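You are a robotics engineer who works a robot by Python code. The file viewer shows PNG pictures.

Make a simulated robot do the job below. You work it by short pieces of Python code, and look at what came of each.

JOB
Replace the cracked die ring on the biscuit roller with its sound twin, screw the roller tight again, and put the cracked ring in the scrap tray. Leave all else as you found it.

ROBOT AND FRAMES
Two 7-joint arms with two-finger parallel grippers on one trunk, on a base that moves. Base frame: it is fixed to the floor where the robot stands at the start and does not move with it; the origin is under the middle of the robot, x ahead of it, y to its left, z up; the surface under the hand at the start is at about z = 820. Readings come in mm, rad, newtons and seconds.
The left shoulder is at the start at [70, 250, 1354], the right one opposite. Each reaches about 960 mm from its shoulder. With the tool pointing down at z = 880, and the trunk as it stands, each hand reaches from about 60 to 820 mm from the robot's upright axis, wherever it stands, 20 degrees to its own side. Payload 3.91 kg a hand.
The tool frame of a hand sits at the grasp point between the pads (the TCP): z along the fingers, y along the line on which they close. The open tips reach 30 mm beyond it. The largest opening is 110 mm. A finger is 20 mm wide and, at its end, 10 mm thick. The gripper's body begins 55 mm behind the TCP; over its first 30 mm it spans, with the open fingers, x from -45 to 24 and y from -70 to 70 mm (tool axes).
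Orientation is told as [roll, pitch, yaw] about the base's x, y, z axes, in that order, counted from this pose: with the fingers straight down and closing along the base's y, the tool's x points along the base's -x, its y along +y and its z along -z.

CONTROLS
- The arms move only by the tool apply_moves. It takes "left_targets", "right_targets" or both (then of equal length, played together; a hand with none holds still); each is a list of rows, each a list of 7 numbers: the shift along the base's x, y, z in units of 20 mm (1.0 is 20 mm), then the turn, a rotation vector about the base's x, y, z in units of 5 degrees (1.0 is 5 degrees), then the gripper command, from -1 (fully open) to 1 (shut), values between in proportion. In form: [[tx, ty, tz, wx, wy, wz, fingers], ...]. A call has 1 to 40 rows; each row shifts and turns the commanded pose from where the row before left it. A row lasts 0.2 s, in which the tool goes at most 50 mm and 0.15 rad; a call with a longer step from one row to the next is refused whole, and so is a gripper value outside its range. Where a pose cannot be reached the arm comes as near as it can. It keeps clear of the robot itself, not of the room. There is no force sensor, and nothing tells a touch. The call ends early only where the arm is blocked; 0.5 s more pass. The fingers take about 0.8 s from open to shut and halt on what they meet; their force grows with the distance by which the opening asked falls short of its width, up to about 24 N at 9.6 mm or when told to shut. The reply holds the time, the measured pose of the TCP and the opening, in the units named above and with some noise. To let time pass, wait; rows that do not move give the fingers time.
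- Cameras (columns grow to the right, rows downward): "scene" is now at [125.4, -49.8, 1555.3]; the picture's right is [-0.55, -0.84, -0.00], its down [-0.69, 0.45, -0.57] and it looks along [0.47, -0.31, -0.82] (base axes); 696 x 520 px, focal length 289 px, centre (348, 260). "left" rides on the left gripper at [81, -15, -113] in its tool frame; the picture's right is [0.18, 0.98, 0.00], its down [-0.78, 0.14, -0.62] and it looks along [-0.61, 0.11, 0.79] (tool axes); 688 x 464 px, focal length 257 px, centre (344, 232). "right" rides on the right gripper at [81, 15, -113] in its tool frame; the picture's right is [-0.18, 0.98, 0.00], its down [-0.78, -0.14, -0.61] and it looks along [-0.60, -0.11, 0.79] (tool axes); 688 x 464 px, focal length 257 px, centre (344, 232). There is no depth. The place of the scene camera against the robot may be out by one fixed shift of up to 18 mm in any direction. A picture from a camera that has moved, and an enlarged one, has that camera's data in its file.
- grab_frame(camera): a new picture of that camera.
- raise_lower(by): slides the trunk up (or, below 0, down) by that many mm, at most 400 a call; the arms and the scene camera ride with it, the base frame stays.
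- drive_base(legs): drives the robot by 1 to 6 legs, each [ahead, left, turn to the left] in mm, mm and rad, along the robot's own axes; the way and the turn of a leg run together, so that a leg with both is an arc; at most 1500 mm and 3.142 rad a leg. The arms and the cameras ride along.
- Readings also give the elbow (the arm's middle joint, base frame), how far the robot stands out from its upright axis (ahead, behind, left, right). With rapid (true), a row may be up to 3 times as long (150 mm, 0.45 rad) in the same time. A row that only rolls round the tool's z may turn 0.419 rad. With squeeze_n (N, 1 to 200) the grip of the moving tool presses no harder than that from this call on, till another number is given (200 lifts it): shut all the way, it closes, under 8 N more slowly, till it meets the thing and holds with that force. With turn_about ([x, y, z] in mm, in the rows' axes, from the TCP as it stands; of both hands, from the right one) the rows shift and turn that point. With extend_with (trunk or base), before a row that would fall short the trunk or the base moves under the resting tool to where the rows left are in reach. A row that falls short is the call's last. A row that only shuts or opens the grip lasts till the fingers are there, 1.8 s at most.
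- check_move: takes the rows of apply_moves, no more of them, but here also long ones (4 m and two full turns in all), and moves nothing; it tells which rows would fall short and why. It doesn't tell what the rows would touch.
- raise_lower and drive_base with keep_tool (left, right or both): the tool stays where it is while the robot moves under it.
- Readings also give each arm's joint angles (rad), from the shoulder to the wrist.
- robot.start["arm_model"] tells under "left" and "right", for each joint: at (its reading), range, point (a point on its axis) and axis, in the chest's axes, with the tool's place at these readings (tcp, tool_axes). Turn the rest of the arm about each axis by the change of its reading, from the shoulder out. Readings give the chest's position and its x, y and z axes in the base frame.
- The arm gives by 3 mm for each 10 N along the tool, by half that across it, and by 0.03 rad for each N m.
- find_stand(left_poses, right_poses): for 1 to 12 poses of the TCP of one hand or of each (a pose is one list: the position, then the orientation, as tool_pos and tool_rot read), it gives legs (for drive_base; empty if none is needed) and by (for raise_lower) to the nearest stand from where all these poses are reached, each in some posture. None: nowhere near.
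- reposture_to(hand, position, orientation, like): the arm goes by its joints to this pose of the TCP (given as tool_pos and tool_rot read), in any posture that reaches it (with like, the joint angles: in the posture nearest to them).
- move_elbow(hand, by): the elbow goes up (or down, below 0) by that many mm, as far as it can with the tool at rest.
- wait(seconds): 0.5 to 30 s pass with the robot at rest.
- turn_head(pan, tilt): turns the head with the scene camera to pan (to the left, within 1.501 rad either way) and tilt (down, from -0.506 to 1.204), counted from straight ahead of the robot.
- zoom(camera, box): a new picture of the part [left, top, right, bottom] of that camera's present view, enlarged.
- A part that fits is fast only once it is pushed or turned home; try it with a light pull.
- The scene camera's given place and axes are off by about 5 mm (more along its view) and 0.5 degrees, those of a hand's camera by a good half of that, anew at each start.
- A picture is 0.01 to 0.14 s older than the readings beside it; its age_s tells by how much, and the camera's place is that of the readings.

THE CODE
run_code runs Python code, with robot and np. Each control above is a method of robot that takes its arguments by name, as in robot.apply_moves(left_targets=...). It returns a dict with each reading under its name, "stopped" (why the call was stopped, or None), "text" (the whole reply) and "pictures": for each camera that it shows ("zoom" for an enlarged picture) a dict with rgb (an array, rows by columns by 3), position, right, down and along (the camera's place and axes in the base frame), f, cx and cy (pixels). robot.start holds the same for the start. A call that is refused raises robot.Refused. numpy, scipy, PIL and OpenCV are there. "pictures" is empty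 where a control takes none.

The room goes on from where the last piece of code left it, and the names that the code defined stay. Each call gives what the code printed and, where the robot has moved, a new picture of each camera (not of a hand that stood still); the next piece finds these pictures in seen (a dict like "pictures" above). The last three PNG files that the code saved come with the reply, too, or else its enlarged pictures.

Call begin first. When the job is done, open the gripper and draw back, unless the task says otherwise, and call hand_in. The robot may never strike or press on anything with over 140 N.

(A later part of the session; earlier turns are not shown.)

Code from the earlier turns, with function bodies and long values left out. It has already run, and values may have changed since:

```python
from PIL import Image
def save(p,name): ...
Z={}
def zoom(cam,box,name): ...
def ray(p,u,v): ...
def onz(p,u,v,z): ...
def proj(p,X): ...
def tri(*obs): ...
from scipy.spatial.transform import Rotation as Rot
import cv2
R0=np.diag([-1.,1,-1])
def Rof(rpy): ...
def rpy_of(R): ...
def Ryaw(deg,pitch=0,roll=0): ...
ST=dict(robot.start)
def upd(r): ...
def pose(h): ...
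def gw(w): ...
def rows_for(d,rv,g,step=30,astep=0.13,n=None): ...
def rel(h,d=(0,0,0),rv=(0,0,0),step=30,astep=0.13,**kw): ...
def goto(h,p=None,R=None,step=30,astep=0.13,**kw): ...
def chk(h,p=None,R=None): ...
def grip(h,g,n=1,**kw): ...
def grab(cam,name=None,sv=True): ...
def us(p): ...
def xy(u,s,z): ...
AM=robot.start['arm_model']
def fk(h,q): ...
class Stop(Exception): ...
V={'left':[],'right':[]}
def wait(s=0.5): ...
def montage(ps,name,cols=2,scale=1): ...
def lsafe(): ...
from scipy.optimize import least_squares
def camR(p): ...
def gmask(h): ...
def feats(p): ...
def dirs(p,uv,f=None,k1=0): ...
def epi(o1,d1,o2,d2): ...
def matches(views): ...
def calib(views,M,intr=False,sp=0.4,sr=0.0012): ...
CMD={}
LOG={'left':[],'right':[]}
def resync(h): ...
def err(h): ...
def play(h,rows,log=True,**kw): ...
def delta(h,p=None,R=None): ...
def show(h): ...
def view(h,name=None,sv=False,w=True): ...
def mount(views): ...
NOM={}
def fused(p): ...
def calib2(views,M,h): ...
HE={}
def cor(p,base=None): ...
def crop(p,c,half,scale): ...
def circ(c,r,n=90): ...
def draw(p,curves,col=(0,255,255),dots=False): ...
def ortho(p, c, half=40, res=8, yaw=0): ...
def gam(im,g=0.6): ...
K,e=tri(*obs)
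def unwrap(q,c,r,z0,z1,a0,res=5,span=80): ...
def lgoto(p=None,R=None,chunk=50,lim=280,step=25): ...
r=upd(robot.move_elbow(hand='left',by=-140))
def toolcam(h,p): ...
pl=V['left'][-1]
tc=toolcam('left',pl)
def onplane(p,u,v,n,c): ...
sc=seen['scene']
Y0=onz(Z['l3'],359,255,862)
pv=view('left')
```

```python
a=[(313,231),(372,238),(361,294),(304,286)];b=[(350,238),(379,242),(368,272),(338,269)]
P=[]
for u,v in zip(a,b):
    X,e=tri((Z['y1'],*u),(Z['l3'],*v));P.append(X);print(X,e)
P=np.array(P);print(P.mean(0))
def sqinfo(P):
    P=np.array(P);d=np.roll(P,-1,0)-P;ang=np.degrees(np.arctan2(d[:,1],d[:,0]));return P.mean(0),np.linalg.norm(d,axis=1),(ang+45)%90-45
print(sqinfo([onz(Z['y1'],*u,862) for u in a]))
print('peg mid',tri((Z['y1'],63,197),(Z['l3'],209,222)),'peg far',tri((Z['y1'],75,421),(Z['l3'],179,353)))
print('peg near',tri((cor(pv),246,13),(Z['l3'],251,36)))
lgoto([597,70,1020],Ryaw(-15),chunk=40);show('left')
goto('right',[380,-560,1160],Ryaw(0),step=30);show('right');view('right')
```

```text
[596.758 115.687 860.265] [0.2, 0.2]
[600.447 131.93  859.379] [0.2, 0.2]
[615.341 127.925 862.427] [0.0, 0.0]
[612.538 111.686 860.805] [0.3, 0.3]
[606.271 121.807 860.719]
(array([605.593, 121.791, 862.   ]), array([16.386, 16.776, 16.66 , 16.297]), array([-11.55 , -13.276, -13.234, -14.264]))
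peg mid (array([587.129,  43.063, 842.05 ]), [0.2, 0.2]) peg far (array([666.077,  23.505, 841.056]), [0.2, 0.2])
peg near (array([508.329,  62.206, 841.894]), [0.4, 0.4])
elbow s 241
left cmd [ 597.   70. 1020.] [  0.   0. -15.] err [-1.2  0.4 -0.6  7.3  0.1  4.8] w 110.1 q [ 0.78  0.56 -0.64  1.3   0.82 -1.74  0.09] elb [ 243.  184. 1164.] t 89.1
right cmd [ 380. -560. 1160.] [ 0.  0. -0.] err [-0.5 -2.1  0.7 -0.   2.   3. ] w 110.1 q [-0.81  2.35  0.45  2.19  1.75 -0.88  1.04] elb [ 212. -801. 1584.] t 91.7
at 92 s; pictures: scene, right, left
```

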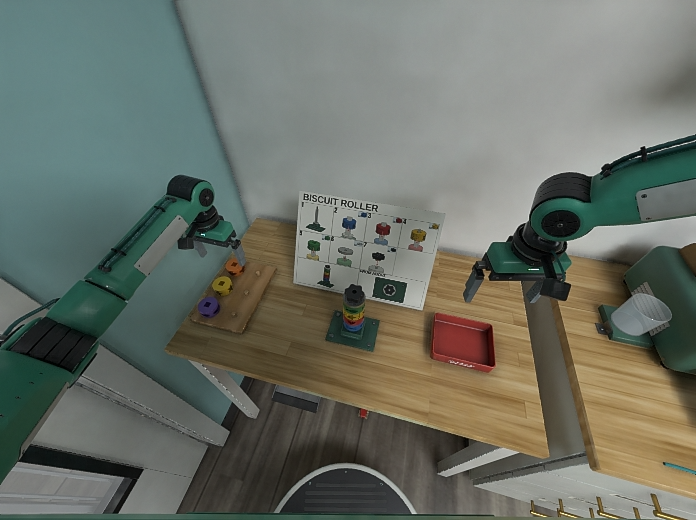

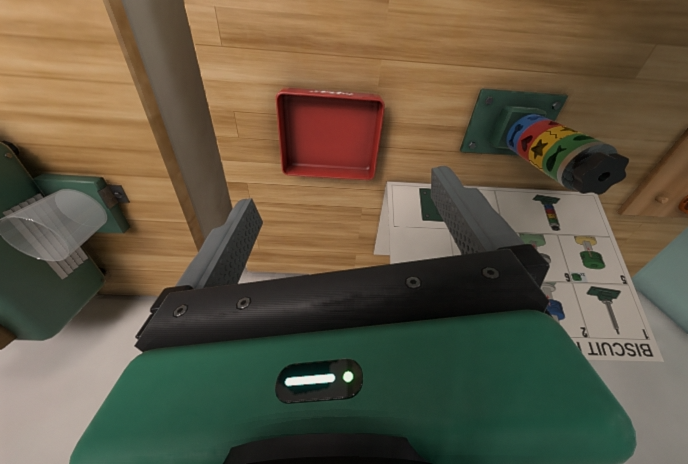

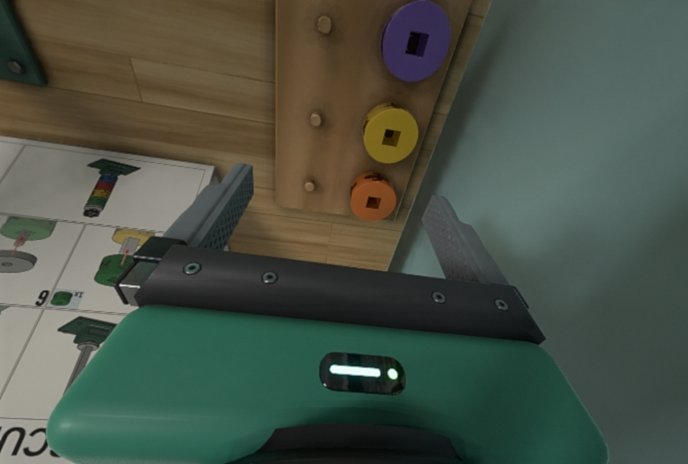

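```python
goto('right',[450,-430,1130],Ryaw(0),step=30);show('right');view('right')
r=upd(robot.move_elbow(hand='right',by=-230)); print(r['text']); show('right')
```

```text
right cmd [ 450. -430. 1130.] [-0.  0.  0.] err [ -7.7 -13.4   3.7   2.    2.    3. ] w 110.1 q [-1.15  2.56  0.83  1.97  1.73 -0.99  1.21] elb [ 309. -730. 1527.] t 94.3
time_s: 95.6
left_tool_pos: [595.9, 71.8, 1019.0]
left_tool_rot: [0.007, 0.002, -0.261]
left_width: 110.1
left_joint angles: [0.775, 0.565, -0.637, 1.304, 0.817, -1.735, 0.093]
left_elbow: [241.2, 183.2, 1164.5]
right_tool_pos: [441.6, -443.3, 1134.3]
right_tool_rot: [0.002, 0.002, 0.003]
right_width: 110.1
right_joint angles: [-1.148, 2.559, 0.826, 1.974, 1.733, -0.986, 1.21]
right_elbow: [308.2, -728.9, 1527.5]
right hand out of reach, approached as far as the arm can: row 1
trunk travel left (down, up): [-834.0, 106.0]
robot x, y, heading: [-82.9, -270.7, 0.002]
stands out: [727.0, 290.0, 539.0, 541.0]
chest position: [-74.4, -270.5, 1399.5]
chest axes: [[1.0, 0.0031, -0.0042], [-0.0031, 1.0, -0.0003], [0.0042, 0.0003, 1.0]]
head pan, tilt: [0.0, 0.85]
right cmd [ 450. -430. 1130.] [-0.  0.  0.] err [ -8.4 -13.3   4.3   2.    2.    3. ] w 110.1 q [-1.15  2.56  0.83  1.97  1.73 -0.99  1.21] elb [ 308. -729. 1528.] t 95.6
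at 96 s; pictures: scene, right
```

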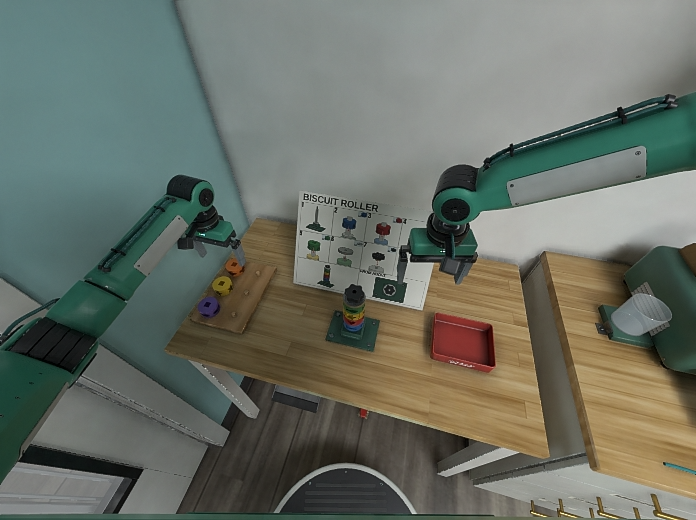

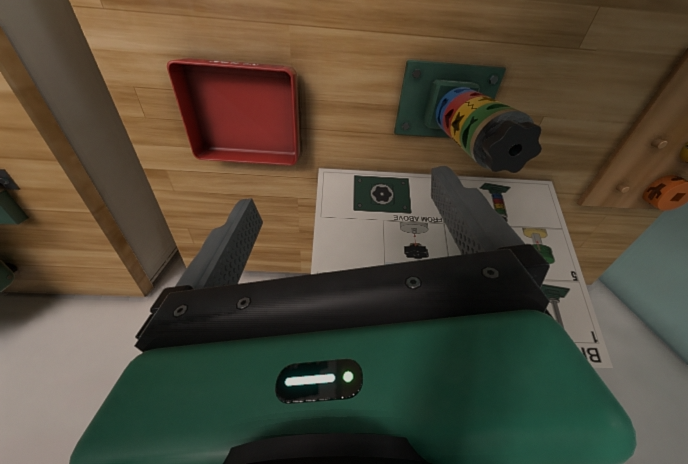

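```python
V['right']=V['right'][:1]
def ik(h,p,R,q0,w=0.02):
    rg=np.array(AM[h]['range']);q0=np.array(q0,float)
    def f(q):
        t,Rt,_=fk(h,q);return np.r_[t-p,200*Rot.from_matrix(Rt@R.T).as_rotvec(),w*100*(q-q0)]
    s=least_squares(f,np.clip(q0,rg[:,0]+.02,rg[:,1]-.02),bounds=(rg[:,0]+.01,rg[:,1]-.01));return s.x,np.linalg.norm(s.fun[:6])
r=goto('right',[310,-700,1230],Ryaw(0),step=30);show('right');print(r['text'])
qn=np.array(ST['right_joint angles'])
for q0 in ([1.5,1.2,-1.9,2.0,1.9,-1.0,0.0],[1.0,1.2,-1.4,2.1,1.6,-1.4,0.0],[1.3,0.3,-1.5,1.6,1.3,-1.5,-1.0]):
    q_,e=ik('right',np.array([310,-700,1230.]),Ryaw(0),q0);print(q_,e,fk('right',q_)[2][3])
    print(np.array([np.r_[fk('right',qn+(q_-qn)*t)[0],fk('right',qn+(q_-qn)*t)[2][3]] for t in np.linspace(0,1,6)]).round())
print(ik('right',np.array([470,-290,1034.]),Ryaw(0),[1.3,0.3,-1.5,1.6,1.3,-1.5,1.0]))
```

```text
right cmd [ 310. -700. 1230.] [-0.  0.  0.] err [ -8.7 -14.8   5.8   2.    2.    3. ] w 110.1 q [-0.36  1.46  0.5   2.27  1.58 -1.73  0.65] elb [  -3. -919. 1368.] t 98.9
time_s: 98.9
left_tool_pos: [595.7, 70.4, 1019.5]
left_tool_rot: [0.007, 0.002, -0.261]
left_width: 110.1
left_joint angles: [0.773, 0.562, -0.639, 1.292, 0.813, -1.724, 0.089]
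left_elbow: [241.6, 182.4, 1166.4]
right_tool_pos: [301.3, -714.8, 1235.8]
right_tool_rot: [0.002, 0.002, 0.003]
right_width: 110.1
right_joint angles: [-0.365, 1.463, 0.497, 2.269, 1.578, -1.733, 0.654]
right_elbow: [-3.1, -919.0, 1367.5]
right joints allow a turn about the tool's z of: [2.269, -3.665]
trunk travel left (down, up): [-834.0, 106.0]
robot x, y, heading: [-82.9, -270.7, 0.002]
stands out: [726.0, 290.0, 536.0, 727.0]
chest position: [-76.0, -273.3, 1403.5]
chest axes: [[1.0, 0.003, -0.003], [-0.003, 1.0, 0.0007], [0.003, -0.0007, 1.0]]
head pan, tilt: [0.0, 0.85]
[ 1.725  1.569 -1.676  2.256  1.603 -1.607  0.69 ] 0.025915688906210654 [  12.143 -919.968 1405.84 ]
[[ 298. -712. 1238.   -4. -919. 1367.]
 [ 307. -697. 1236.   13. -919. 1373.]
 [ 312. -690. 1236.   23. -919. 1384.]
 [ 314. -691. 1236.   25. -919. 1395.]
 [ 313. -695. 1234.   20. -919. 1404.]
 [ 310. -700. 1230.   12. -920. 1406.]]
[ 1.225  1.569 -1.176  2.255  1.603 -1.608  0.69 ] 0.0199032092040312 [  12.158 -919.968 1405.543]
[[ 298. -712. 1238.   -4. -919. 1367.]
 [ 305. -700. 1235.   10. -919. 1373.]
 [ 310. -694. 1235.   18. -919. 1382.]
 [ 312. -693. 1234.   21. -919. 1392.]
 [ 312. -695. 1233.   19. -920. 1400.]
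 [ 310. -700. 1230.   12. -920. 1406.]]
[ 1.424  1.569 -1.375  2.255  1.603 -1.608  0.69 ] 0.046508555702555805 [  12.171 -919.967 1405.666]
[[ 298. -712. 1238.   -4. -919. 1367.]
 [ 306. -699. 1236.   11. -919. 1373.]
 [ 311. -692. 1235.   20. -919. 1382.]
 [ 313. -692. 1235.   23. -919. 1393.]
 [ 313. -695. 1233.   19. -919. 1402.]
 [ 310. -700. 1230.   12. -920. 1406.]]
(array([ 1.194,  0.349, -1.547,  1.615,  1.213, -1.481,  1.28 ]), np.float64(0.008728174177691929))
at 99 s; pictures: scene, right
```

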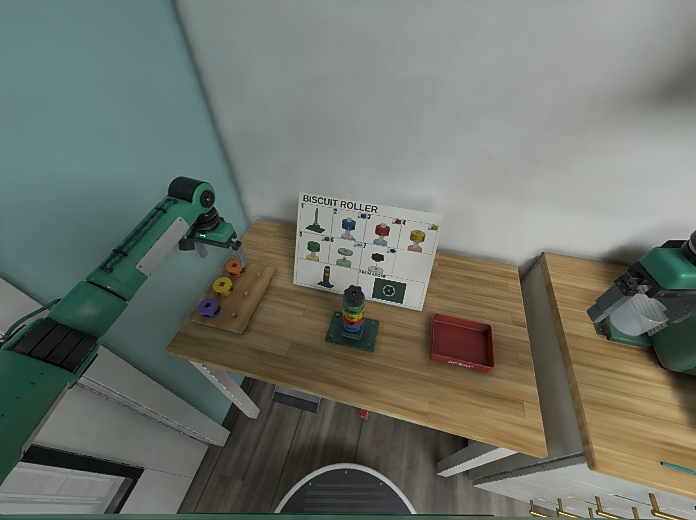

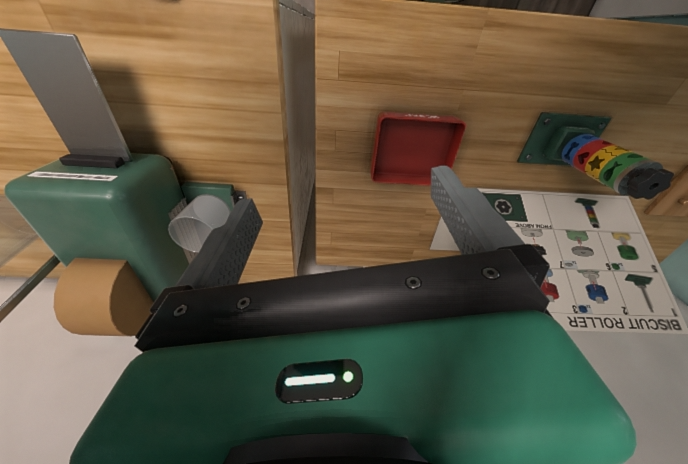

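```python
def play(h,rows,log=True,**kw):
    r=None
    for i in range(0,len(rows),40):
        ch=rows[i:i+40]
        r=upd(robot.apply_moves(**{h+'_targets':ch},**kw))
        for w in ch:
            CMD[h][0]=CMD[h][0]+20*np.array(w[:3]); CMD[h][1]=Rot.from_rotvec(np.radians(5*np.array(w[3:6]))).as_matrix()@CMD[h][1]
        if r.get('stopped') or 'out of reach' in r['text'] or 'short' in r['text']:
            print(r['text']); print('was commanded',CMD[h][0]); resync(h); raise Stop(r['stopped'] or 'short')
    if log: LOG[h].append(err(h))
    return r
tgt=np.array([340,-640,1210.])
q_,e=ik('right',tgt,Ryaw(0),[1.25,1.2,-1.35,2.2,1.6,-1.6,0.7]);print(q_,e)
r=upd(robot.reposture_to(hand='right',position=tgt.tolist(),orientation=[0,0,0],like=q_.tolist()));print(r['text'])
CMD['right']=[tgt.copy(),Ryaw(0)];LOG['right']=[];show('right')
```

```text
[ 1.306  1.378 -1.296  2.248  1.542 -1.613  0.866] 0.005324677391196501
time_s: 103.6
left_tool_pos: [595.8, 70.7, 1019.4]
left_tool_rot: [0.007, 0.002, -0.261]
left_width: 110.1
left_joint angles: [0.77, 0.56, -0.639, 1.29, 0.812, -1.719, 0.087]
left_elbow: [242.1, 181.5, 1171.2]
right_tool_pos: [339.9, -641.2, 1209.0]
right_tool_rot: [0.002, 0.003, 0.001]
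right_width: 110.1
right_joint angles: [1.206, 1.379, -1.19, 2.264, 1.531, -1.628, 0.874]
right_elbow: [84.7, -906.9, 1377.6]
trunk travel left (down, up): [-839.0, 101.0]
robot x, y, heading: [-82.9, -270.7, 0.002]
stands out: [726.0, 290.0, 536.0, 716.0]
chest position: [-74.6, -273.4, 1407.1]
chest axes: [[1.0, 0.0031, -0.0034], [-0.0031, 1.0, 0.0005], [0.0034, -0.0005, 1.0]]
head pan, tilt: [0.0, 0.85]
right cmd [ 340. -640. 1210.] [0. 0. 0.] err [-0.1 -1.2 -1.   2.   3.   1. ] w 110.1 q [ 1.21  1.38 -1.19  2.26  1.53 -1.63  0.87] elb [  85. -907. 1378.] t 103.6
at 104 s; pictures: scene, right
```

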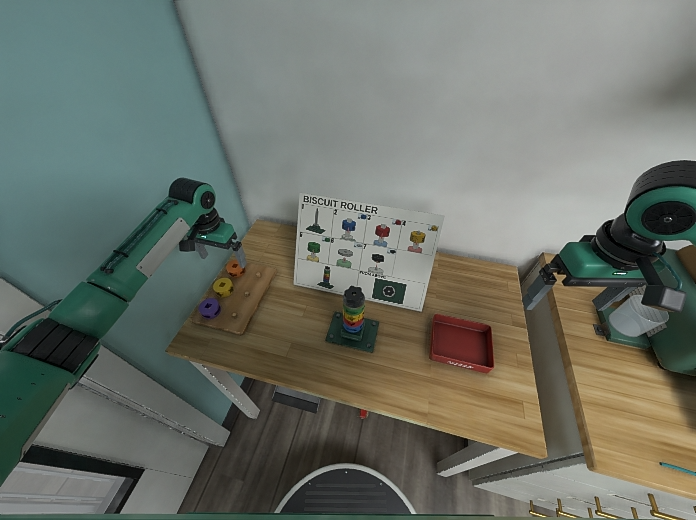

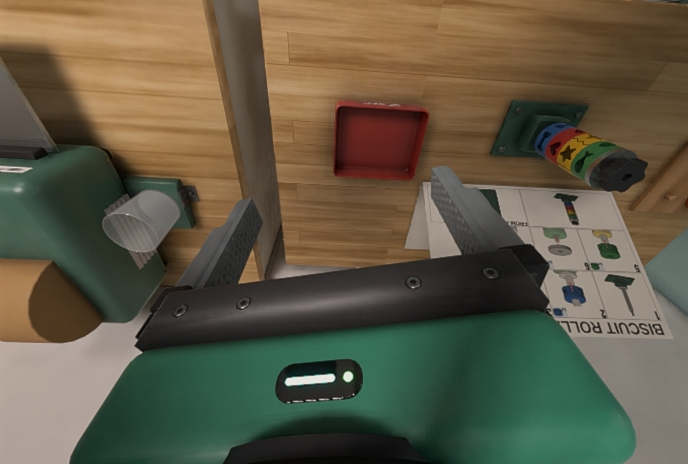

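```python
V['right']=[]
for p_,y_ in [([440,-430,1130],(0,0,0)),([440,-380,1100],(45,-22,0)),([470,-290,1100],(-43.5,0,0)),([400,-280,1100],(-15,-22,0)),([470,-290,1085],(16.5,0,0)),([470,-290,1085],(76.5,0,0)),([470,-290,1085],(136.5,0,0)),([470,-290,1085],(196.5,0,0))]:
    goto('right',p_,Ryaw(*y_),step=25); view('right'); show('right')
montage(V['right'],'m',4,0.5)
print(np.mean(LOG['right'],0),np.std(LOG['right'],0))
NOM['right']=mount(V['right']);print(NOM['right'])
MR=matches(V['right']);print(sum(len(m[2]) for m in MR))
HE['right']=calib2(V['right'],MR,'right');print(HE['right'])
for p in V['right']: print(p['cp'],p['ba'][2]-p['cp'],1000*Rot.from_matrix(p['ba'][3]@p['cR'].T).as_rotvec())
ims=[]
for p in V['right']:
    q=cor(p); c=crop(q,proj(q,K),20,8); c['rgb']=gam(c['rgb']); ims.append(draw(c,[circ(K,5.3,20)],dots=True))
montage(ims,'m2',4)
```

```text
right cmd [ 440. -430. 1130.] [0. 0. 0.] err [4.1 1.  0.1 2.  3.  1. ] w 110.1 q [ 1.19  0.71 -1.32  1.96  1.3  -1.67  1.2 ] elb [ 286. -766. 1291.] t 107.2
right cmd [ 440. -380. 1100.] [ -0. -22.  45.] err [ 1.2 -0.2  0.2 -2.2  4.8 -3.7] w 110.1 q [ 1.12  0.76 -1.4   2.08  1.03 -1.27  0.54] elb [ 268. -781. 1276.] t 109.6
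right cmd [ 470. -290. 1100.] [  0.    0.  -43.5] err [ 1.  -0.5  0.7 -3.4 -3.6 -0.8] w 110.1 q [ 1.07  0.32 -1.22  1.7   1.11 -1.79  2.01] elb [ 332. -630. 1221.] t 113.7
right cmd [ 400. -280. 1100.] [ -0. -22. -15.] err [ 0.   1.2 -0.8  2.4 -1.7  4.9] w 110.1 q [ 1.13  0.33 -1.49  2.03  0.79 -1.81  1.85] elb [ 342. -632. 1242.] t 115.8
right cmd [ 470. -290. 1085.] [-0.   0.  16.5] err [ 0.3 -0.9 -0.6  1.9  0.6  0. ] w 110.1 q [ 1.2   0.36 -1.43  1.69  1.23 -1.61  1.01] elb [ 346. -644. 1264.] t 117.9
right cmd [ 470. -290. 1085.] [-0.   0.  76.5] err [ 0.6 -0.1 -0.5 -3.4 -1.2  2.8] w 110.1 q [ 1.27  0.37 -1.52  1.69  1.28 -1.55 -0.01] elb [ 358. -644. 1291.] t 120.5
right cmd [ 470. -290. 1085.] [  0.    0.  136.5] err [ 0.5  0.2 -0.2 -4.9 -0.8 -0.4] w 110.1 q [ 1.34  0.37 -1.59  1.69  1.34 -1.5  -1.04] elb [ 361. -645. 1311.] t 123.1
right cmd [ 470. -290. 1085.] [  -0.     0.  -163.5] err [ 0.7 -0.  -0.2 -2.9 -0.9 -0.4] w 110.1 q [ 1.39  0.36 -1.66  1.69  1.37 -1.44 -2.08] elb [ 366. -645. 1329.] t 125.7
[ 0.925  0.137  0.05  -1.71   0.061  1.806] [1.306 0.548 0.608 3.431 2.201 1.992]
(array([  80.84 ,   14.315, -111.682]), array([[-0.179, -0.775, -0.606],
       [ 0.984, -0.141, -0.111],
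       [ 0.001, -0.616,  0.788]]))
1233
x [0.625 1.776 1.354 1.971 3.436 3.65 ] sd [0.514 0.344 1.4   0.948 1.485 1.692] cost 464.5960502901616 med 0.4686892132870142 pose rms [0.139 0.233 0.293 0.282 0.354 0.526]
(array([  81.465,   16.092, -110.328]), array([[-0.18 , -0.776, -0.605],
       [ 0.984, -0.145, -0.107],
       [-0.004, -0.614,  0.789]]))
[ 440. -430. 1130.] [ 3.721  0.165 -0.449] [1.713 2.844 0.344]
[ 440. -380. 1100.] [0.797 0.177 0.047] [-1.892  4.334 -2.669]
[ 470. -290. 1100.] [0.622 0.087 0.541] [-3.338 -3.823  0.272]
[ 400. -280. 1100.] [-0.375  0.634  0.003] [ 1.185 -0.794  3.34 ]
[ 470. -290. 1085.] [ 0.659 -0.292 -0.859] [ 2.15  -0.5    0.218]
[ 470. -290. 1085.] [ 0.391  0.046 -0.378] [-5.394 -0.01   1.313]
[ 470. -290. 1085.] [ 0.175  0.061 -0.199] [-4.885  0.304  0.521]
[ 470. -290. 1085.] [ 0.431  0.073 -0.153] [-3.48  -0.98  -0.492]
at 126 s; pictures: scene, right, m.png, m2.png
```

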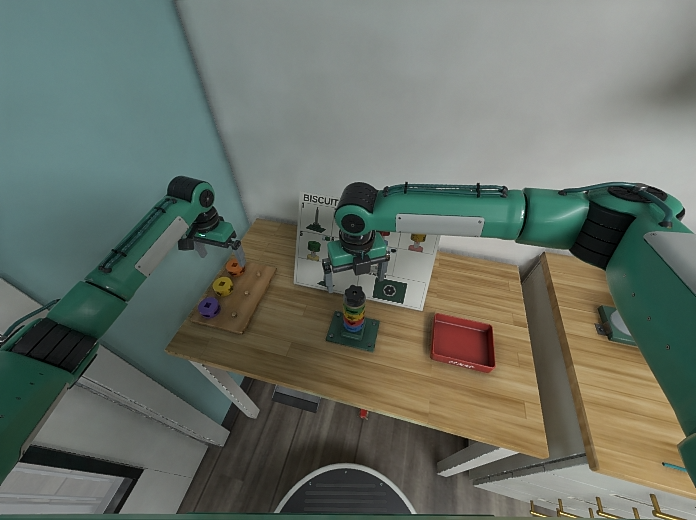

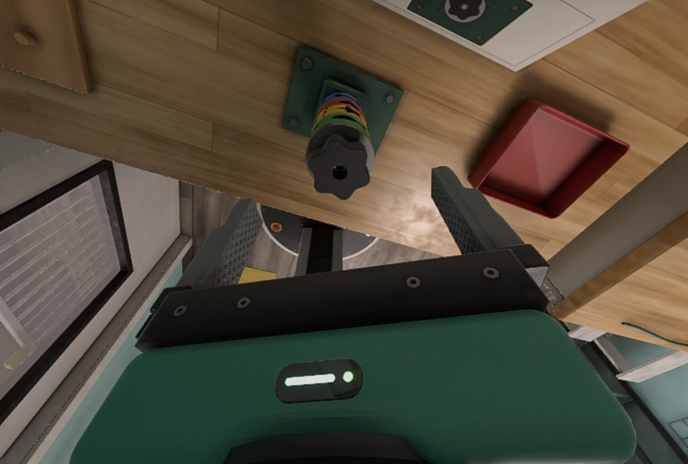

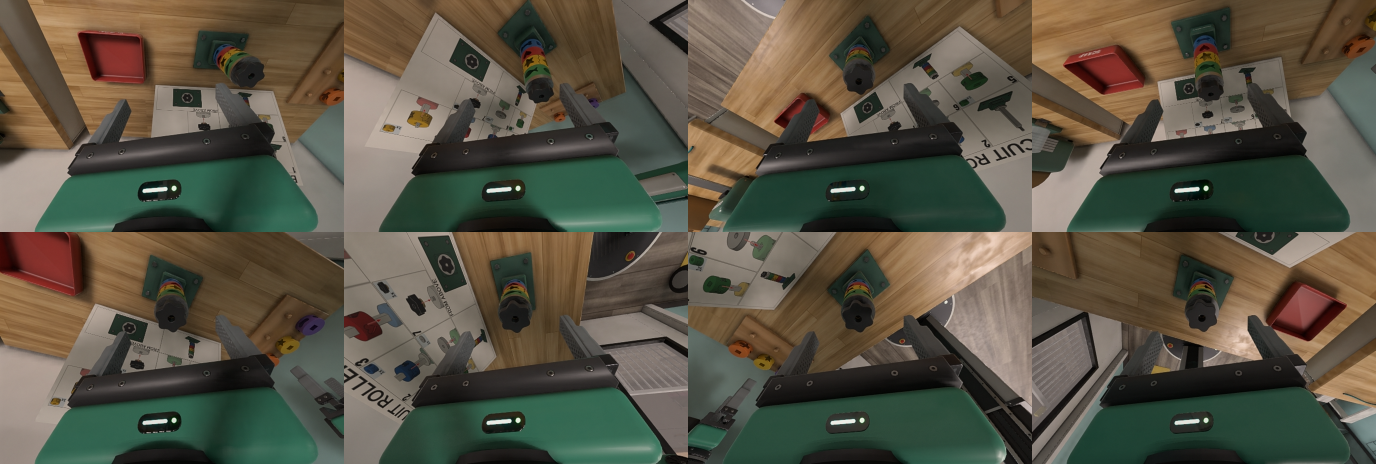

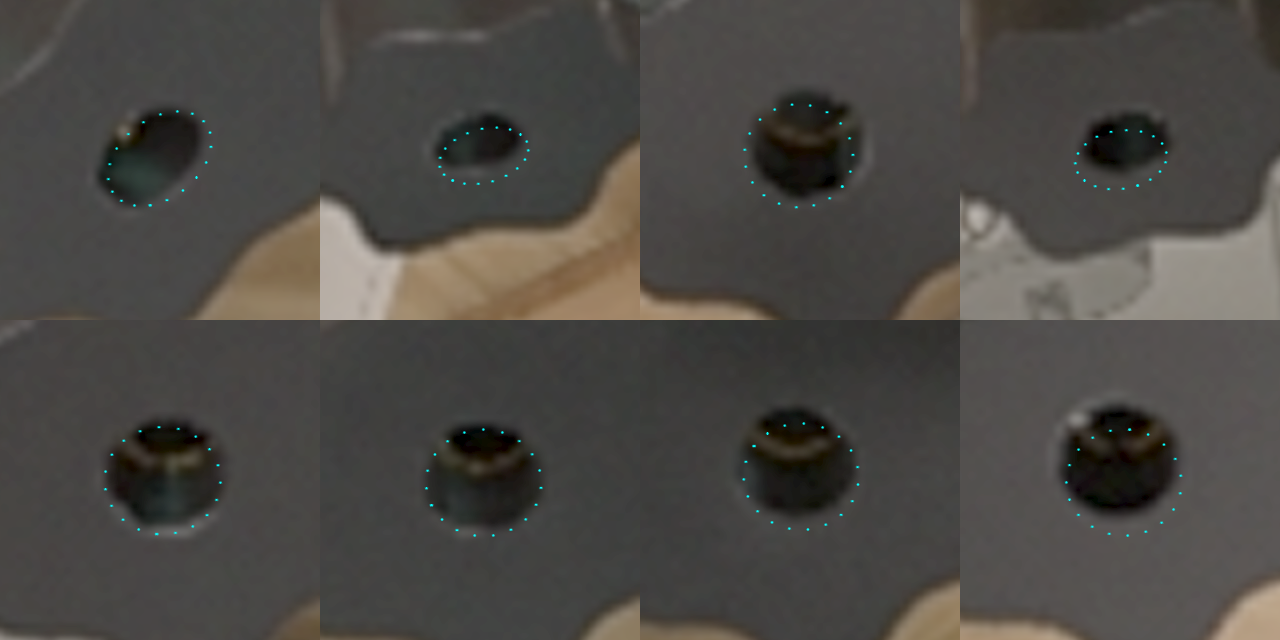

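```python
pts=[(151,158),(478,141),(807,144),(1124,142),(166,473),(483,474),(798,461),(1119,460)]
KR,e=tri(*[(ims[k],u-320*(k%4),v-320*(k//4)) for k,(u,v) in enumerate(pts)]);print(KR,e)
goto('right',[469.5,-289.6,1085],Ryaw(100));goto('right',None,Ryaw(-43.5));show('right')
uK=us(K);print(uK)
lgoto(xy(uK[0],120,1030),Ryaw(-105,-20),chunk=40);show('left')
lgoto(xy(uK[0],60,1020),Ryaw(-105,-60),chunk=40);show('left')
def side(name='side',c=None,half=45,sv=True):
    pv=view('left',w=False);V['left'].pop();q=cor(pv);uv=proj(q,[K[0],K[1],1000] if c is None else c)
    z=cor(robot.zoom(camera='left',box=[int(uv[0]-half*1.48),int(uv[1]-half),int(uv[0]+half*1.48),int(uv[1]+half)])['pictures']['zoom'],pv)
    Z[name]=z
    if sv: Image.fromarray(gam(z['rgb'],0.75)[::-1,::-1]).save(name+'.png')
    return z
z=side()
```

```text
[ 470.481 -289.139 1016.801] [0.5, 0.0, 0.1, 0.0, 0.1, 0.4, 0.5, 0.3]
right cmd [ 469.5 -289.6 1085. ] [  0.    0.  -43.5] err [ 1.7 -0.9  1.1 -4.3  2.7 -0.8] w 110.1 q [ 1.11  0.34 -1.31  1.69  1.15 -1.7   2.02] elb [ 339. -639. 1236.] t 133.3
[ 528.593 -158.474 1019.81 ]
elbow s 256
left cmd [ 541.6  -20.5 1030. ] [  -0.  -20. -105.] err [-1.5  0.4  1.2  3.9 -4.9  3. ] w 110.1 q [ 0.73  0.63 -0.72  1.48  1.23 -1.64 -1.29] elb [ 221.  206. 1165.] t 139.0
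elbow s 205
left cmd [ 526.1  -78.4 1020. ] [  -0.  -60. -105.] err [-1.1  0.6  0.6 -0.4  1.7  5. ] w 110.1 q [ 0.58  0.49 -0.49  1.26  1.7  -1.61 -1.53] elb [ 202.  158. 1112.] t 141.2
at 141 s; pictures: scene, right, left, side.png
```

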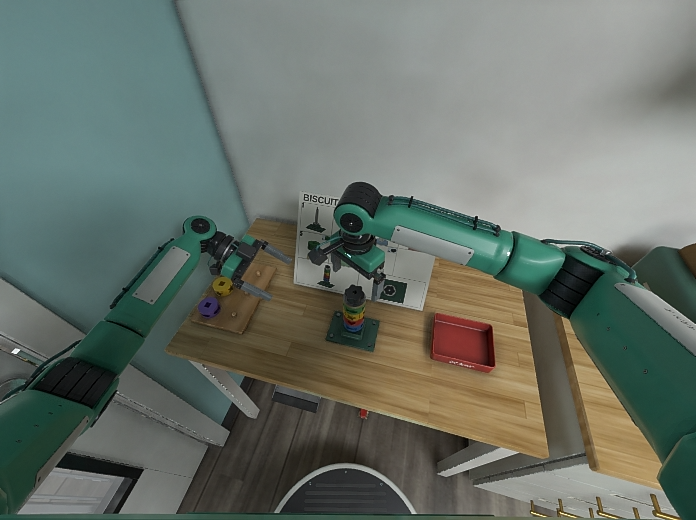

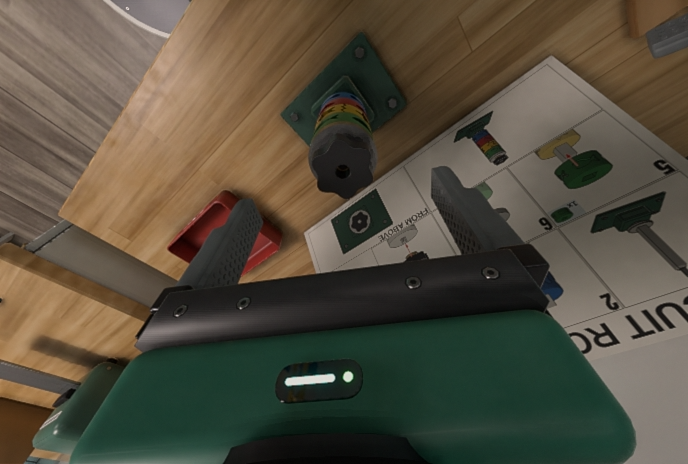

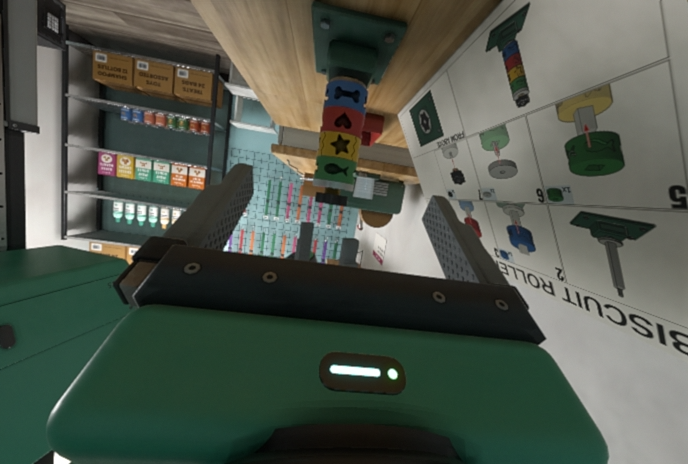

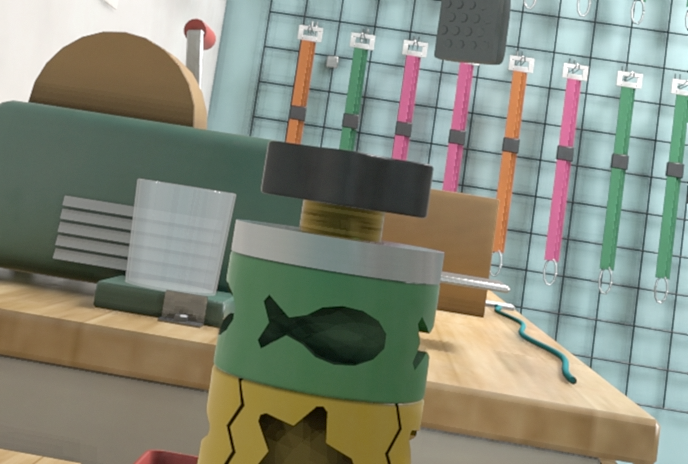

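```python
def sideo(q,c,z0,z1,hw=55,res=6,ticks=True):
    c=np.array([c[0],c[1],0.]);n=c-q['position'];n[2]=0;n/=np.linalg.norm(n);e=np.array([n[1],-n[0],0])
    g=np.arange(-hw,hw,1/res)+0.5/res;z=np.arange(z1,z0,-1/res)-0.5/res
    X=c+g[None,:,None]*e+z[:,None,None]*np.array([0,0,1.])
    uv=(proj(q,X)-0.5).astype(np.float32)
    im=np.ascontiguousarray(gam(cv2.remap(np.asarray(q['rgb']).astype(np.uint8),uv[...,0],uv[...,1],cv2.INTER_CUBIC),0.75))
    if ticks:
        for zz in range(int(z0//5*5+5),int(z1),5):
            y=int((z1-zz)*res);cv2.line(im,(0,y),(14 if zz%10==0 else 7,y),(255,0,0),1);cv2.line(im,(hw*res-3,y),(hw*res+3,y),(255,0,0),1)
            if zz%10==0: cv2.putText(im,str(zz),(16,y+4),0,0.4,(255,0,0),1)
    return im
def sv(im,name): Image.fromarray(np.asarray(im).astype(np.uint8)).save(name+'.png')
def sideview(z0=970,z1=1060,half=45):
    z=side(c=[K[0],K[1],(z0+z1)/2],sv=False,half=half);return sideo(z,K,z0,z1)
a=sideview()
grip('right',gw(70))
goto('right',[469.6,-289.3,1036],None,step=12);show('right')
b=sideview();montage([a,b],'m',2)
pv=view('right');z=cor(zoom('right',[250,120,430,260],'rz'),pv);print(cor(pv)['ftp'])
```

```text
right cmd [ 469.6 -289.3 1036. ] [  0.    0.  -43.5] err [ 1.6 -1.3  0.3 -2.2  2.1  1.2] w 70.0 q [ 1.05  0.34 -1.35  1.64  1.08 -1.64  1.99] elb [ 328. -638. 1214.] t 143.1
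[ 471.899 -290.672 1036.473]
at 144 s; pictures: scene, right, m.png, rz.png
```

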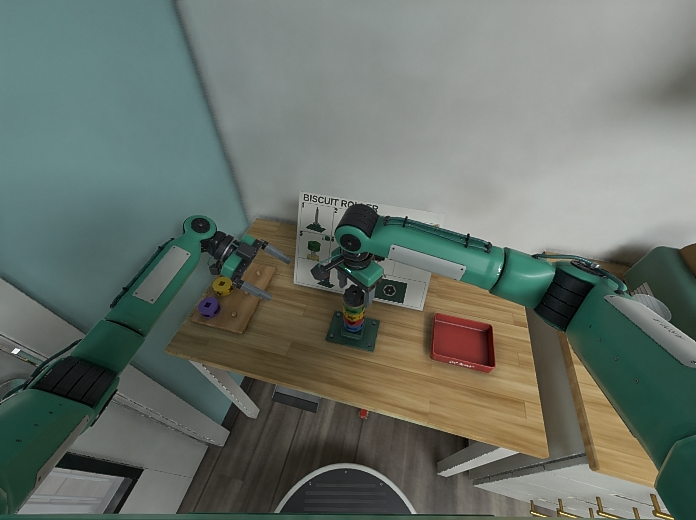

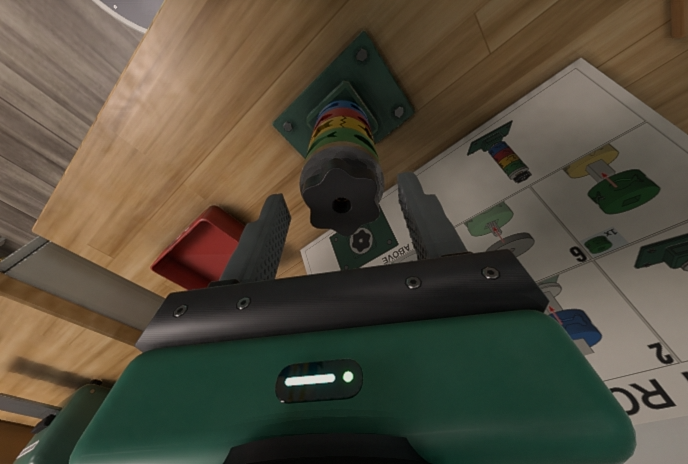

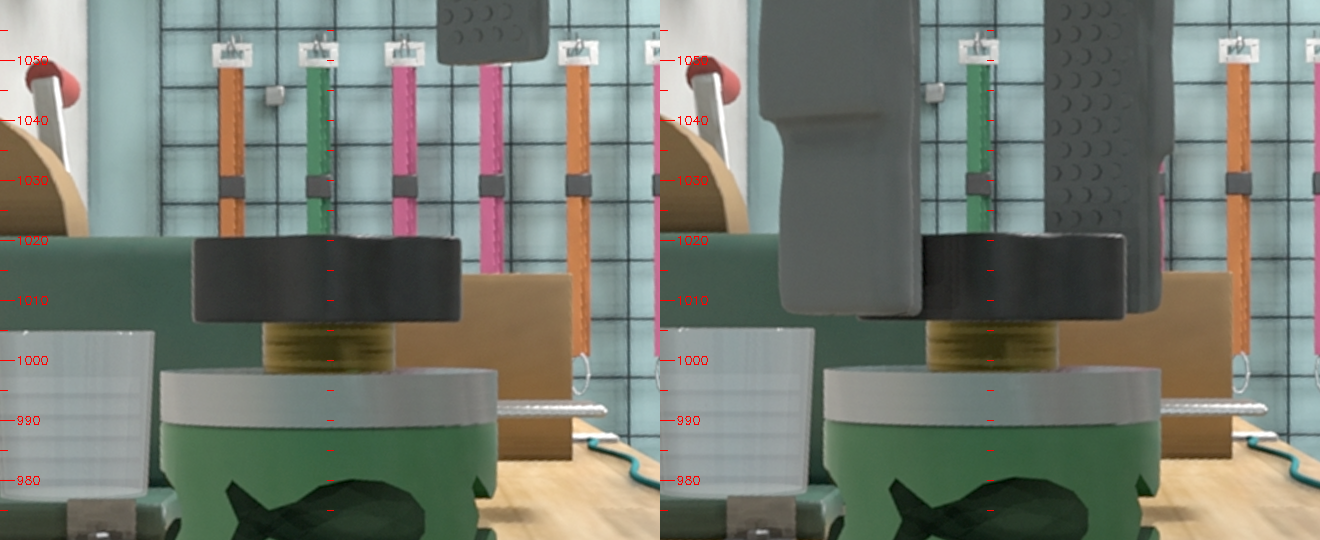

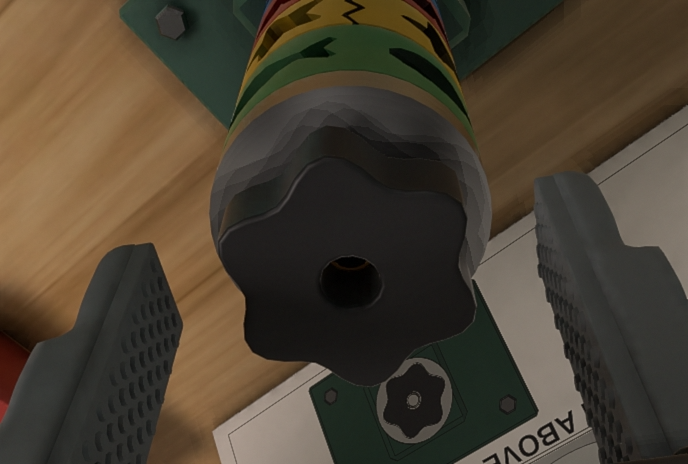

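```python
HE['right'][0][2]-=3.0
def tz(h,box,name=None):
    # zoom picture with camera expressed in a hand-fixed frame: x ahead (=-tool x), y = tool y, z up (=-tool z), origin TCP
    p=robot.zoom(camera=h,box=[int(b) for b in box])['pictures']['zoom'];t,X=HE[h];t=R0@t;X=R0@X
    q=dict(p);q.update(position=t,right=X[:,0],down=X[:,1],along=X[:,2])
    if name: Z[name]=q
    return q
def topo(q,z,c=(0,0),half=40,res=8,circles=(),g=0.6,sq=None):
    im=np.ascontiguousarray(gam(ortho(q,[c[0],c[1],z],half,res,0),g));n=half*res
    for k in range(-half+5,half,5):
        L=6 if k%10==0 else 3
        cv2.line(im,(n+k*res,n-L),(n+k*res,n+L),(0,255,255),1);cv2.line(im,(n-L,n+k*res),(n+L,n+k*res),(0,255,255),1)
    for r in circles:
        for a in np.linspace(0,2*np.pi,int(12+r*2),endpoint=False): cv2.circle(im,(int(round((n-0.5+r*res*np.cos(a))*16)),int(round((n-0.5+r*res*np.sin(a))*16))),12,(255,0,255),-1,cv2.LINE_AA,4)
    return im
goto('right',[468.6,-288.6,1032],None,step=8);show('right')
q=tz('right',[250,130,430,270]);print(cor(view('right'))['ftp'])
montage([topo(q,1020-1032.4,circles=(5.3,24)),topo(q,-29,circles=(28,),half=50,res=6)],'m',2)
```

```text
right cmd [ 468.6 -288.6 1032. ] [  0.    0.  -43.5] err [ 0.7 -1.3 -0.7 -2.2  2.1  1.2] w 70.0 q [ 1.04  0.34 -1.35  1.64  1.08 -1.63  1.99] elb [ 324. -633. 1216.] t 144.1
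[ 469.811 -290.175 1031.641]
at 145 s; pictures: scene, right, m.png
```

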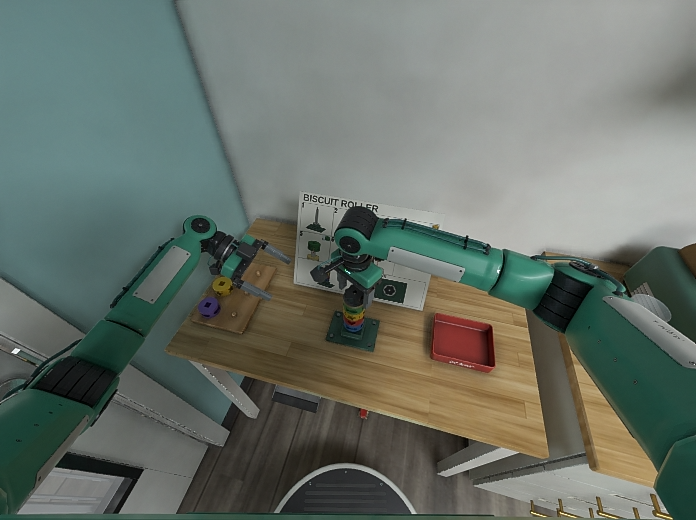

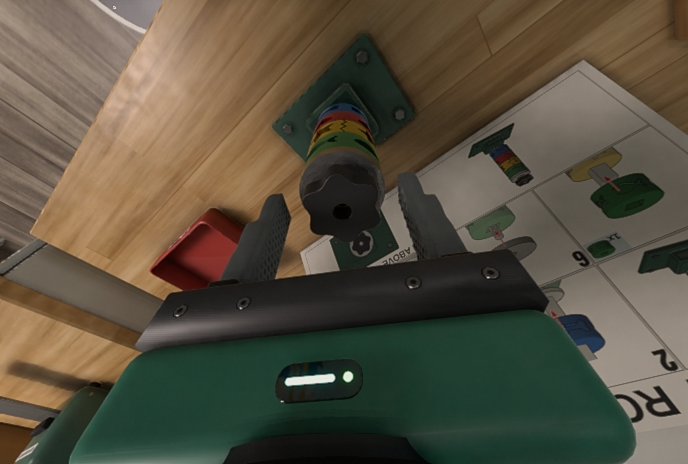

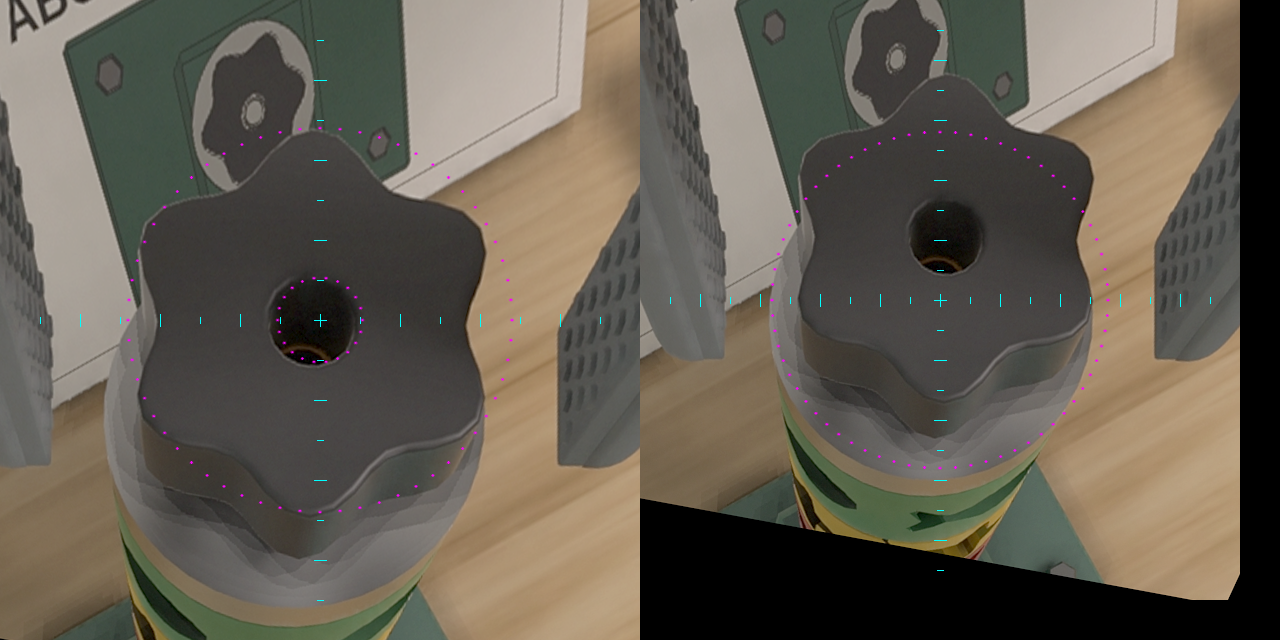

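```python
goto('right',[469.3,-288.1,1032],None,step=8)
grip('right',1.0);show('right')
a=sideview();q0=tz('right',[250,130,430,270])
for i in range(3):
    rel('right',[0,0,0.1],[0,0,np.radians(20)],astep=0.09);show('right')
b=sideview();q=tz('right',[250,130,430,270])
montage([a,b,topo(q0,-12,circles=(5.3,24)),topo(q,-12,circles=(5.3,24))],'m',2)
```

```text
right cmd [ 469.3 -288.1 1032. ] [  0.    0.  -43.5] err [ 0.7 -1.3  1.4 -2.2  3.5  3.2] w 40.9 q [ 1.06  0.34 -1.36  1.63  1.09 -1.62  1.99] elb [ 328. -634. 1217.] t 146.0
right cmd [ 469.3 -288.1 1032.1] [  0.    0.  -23.5] err [ 0.6 -1.5  1.4 -5.   1.1  5.1] w 40.9 q [ 1.09  0.34 -1.4   1.63  1.11 -1.6   1.66] elb [ 333. -634. 1225.] t 147.2
right cmd [ 469.3 -288.1 1032.2] [-0.   0.  -3.5] err [ 0.6 -1.6  1.3 -2.9  2.2  2.1] w 40.9 q [ 1.13  0.35 -1.45  1.63  1.15 -1.56  1.33] elb [ 340. -641. 1236.] t 148.4
right cmd [ 469.3 -288.1 1032.3] [-0.   0.  16.5] err [ 0.6 -1.7  1.3 -4.4  0.8 -1. ] w 40.9 q [ 1.15  0.35 -1.48  1.63  1.17 -1.54  0.99] elb [ 343. -640. 1245.] t 149.5
at 150 s; pictures: scene, right, m.png
```

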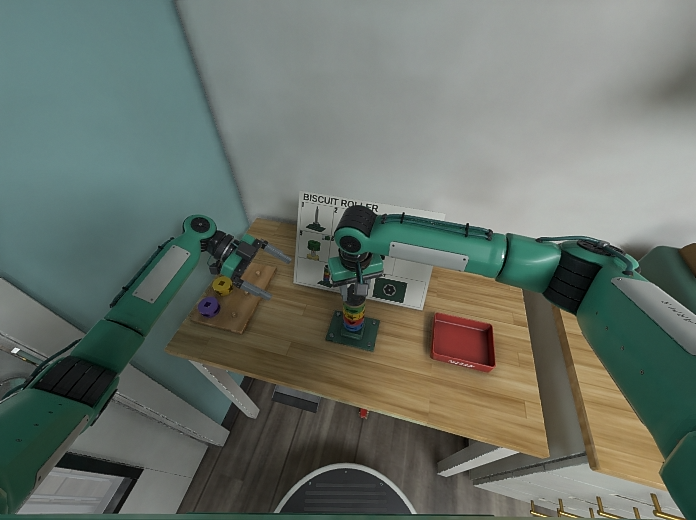

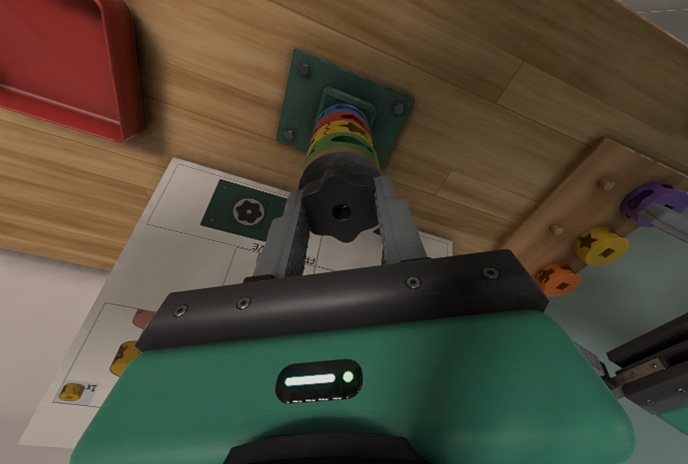

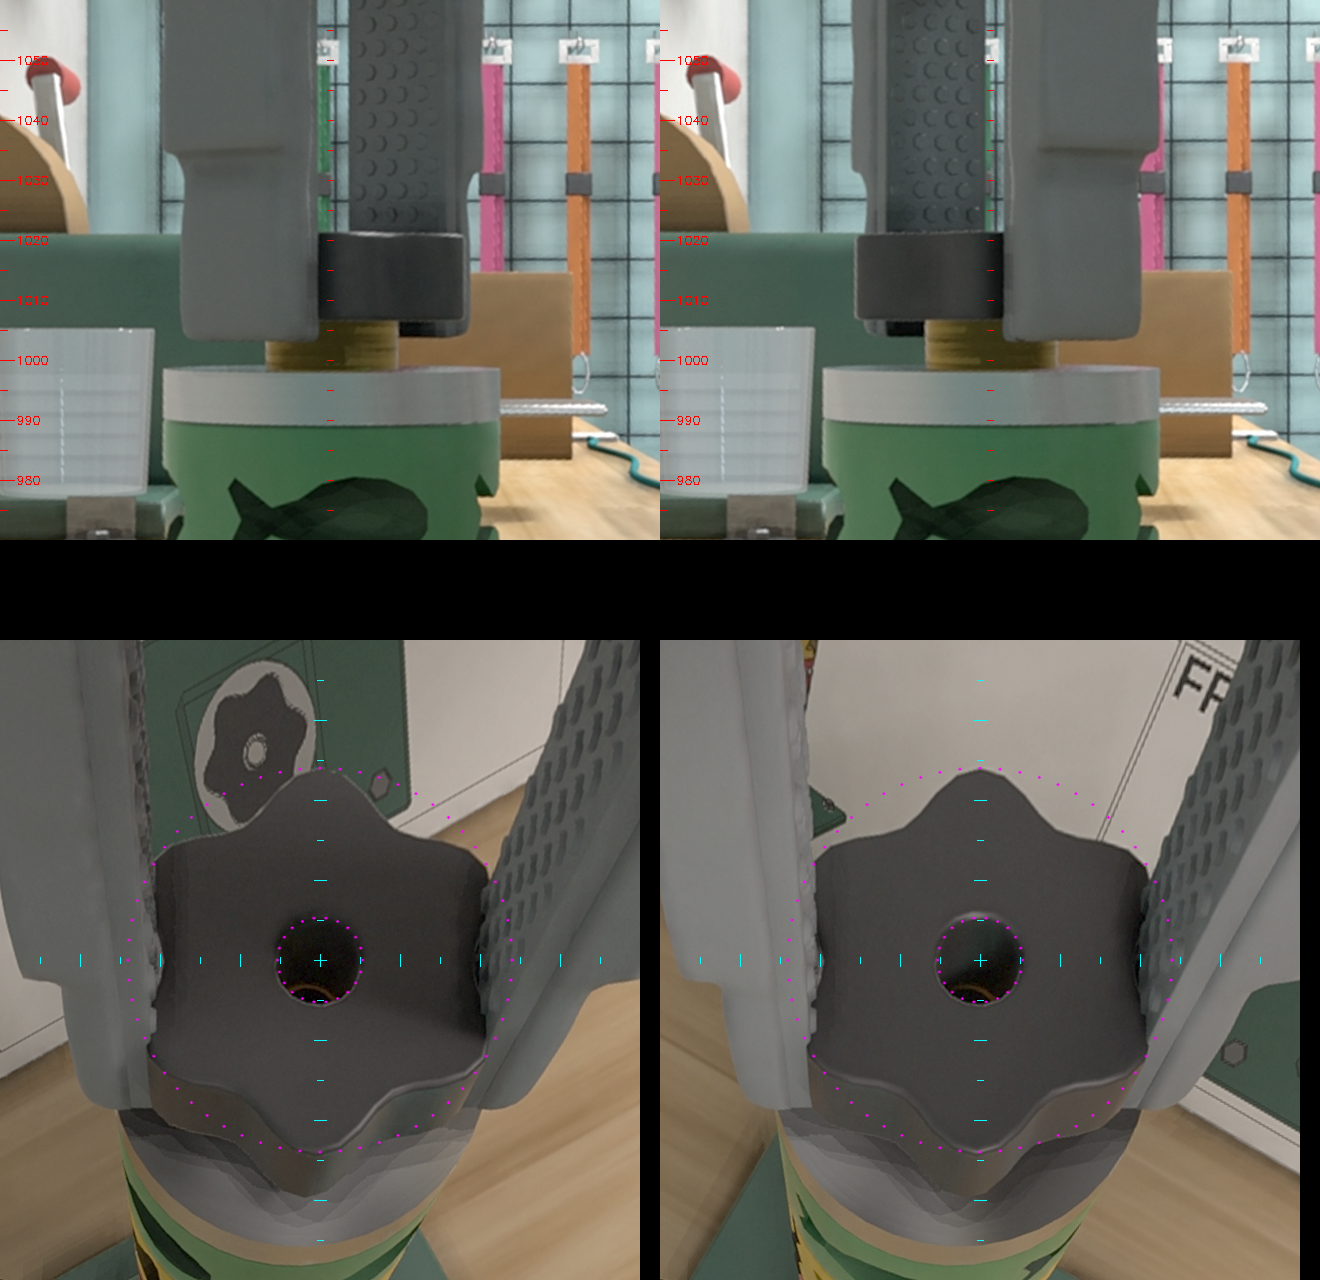

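```python
TURN=60
for i in range(3):
    rel('right',[0,0,0.25],[0,0,np.radians(60)],astep=0.13);show('right');TURN+=60
b=sideview();q=tz('right',[250,130,430,270])
montage([b,topo(q,-12,circles=(5.3,24),half=33)],'m',2)
```

```text
right cmd [ 469.3 -288.1 1032.6] [-0.   0.  76.5] err [ 0.8 -1.3  0.2 -1.9 -3.7  3.8] w 40.9 q [ 1.24  0.35 -1.6   1.64  1.24 -1.45 -0.03] elb [ 350. -638. 1277.] t 151.7
right cmd [ 469.3 -288.1 1032.8] [  0.    0.  136.5] err [ 1.3 -1.2  0.3  2.9 -1.3  3.6] w 40.9 q [ 1.31  0.35 -1.68  1.64  1.3  -1.39 -1.05] elb [ 359. -642. 1296.] t 153.8
right cmd [ 469.3 -288.1 1033.1] [   0.     0.  -163.5] err [ 1.5 -0.6  0.7  4.2  3.3  5.6] w 40.9 q [ 1.37  0.34 -1.77  1.64  1.36 -1.32 -2.09] elb [ 366. -639. 1319.] t 155.9
at 156 s; pictures: scene, right, m.png
```

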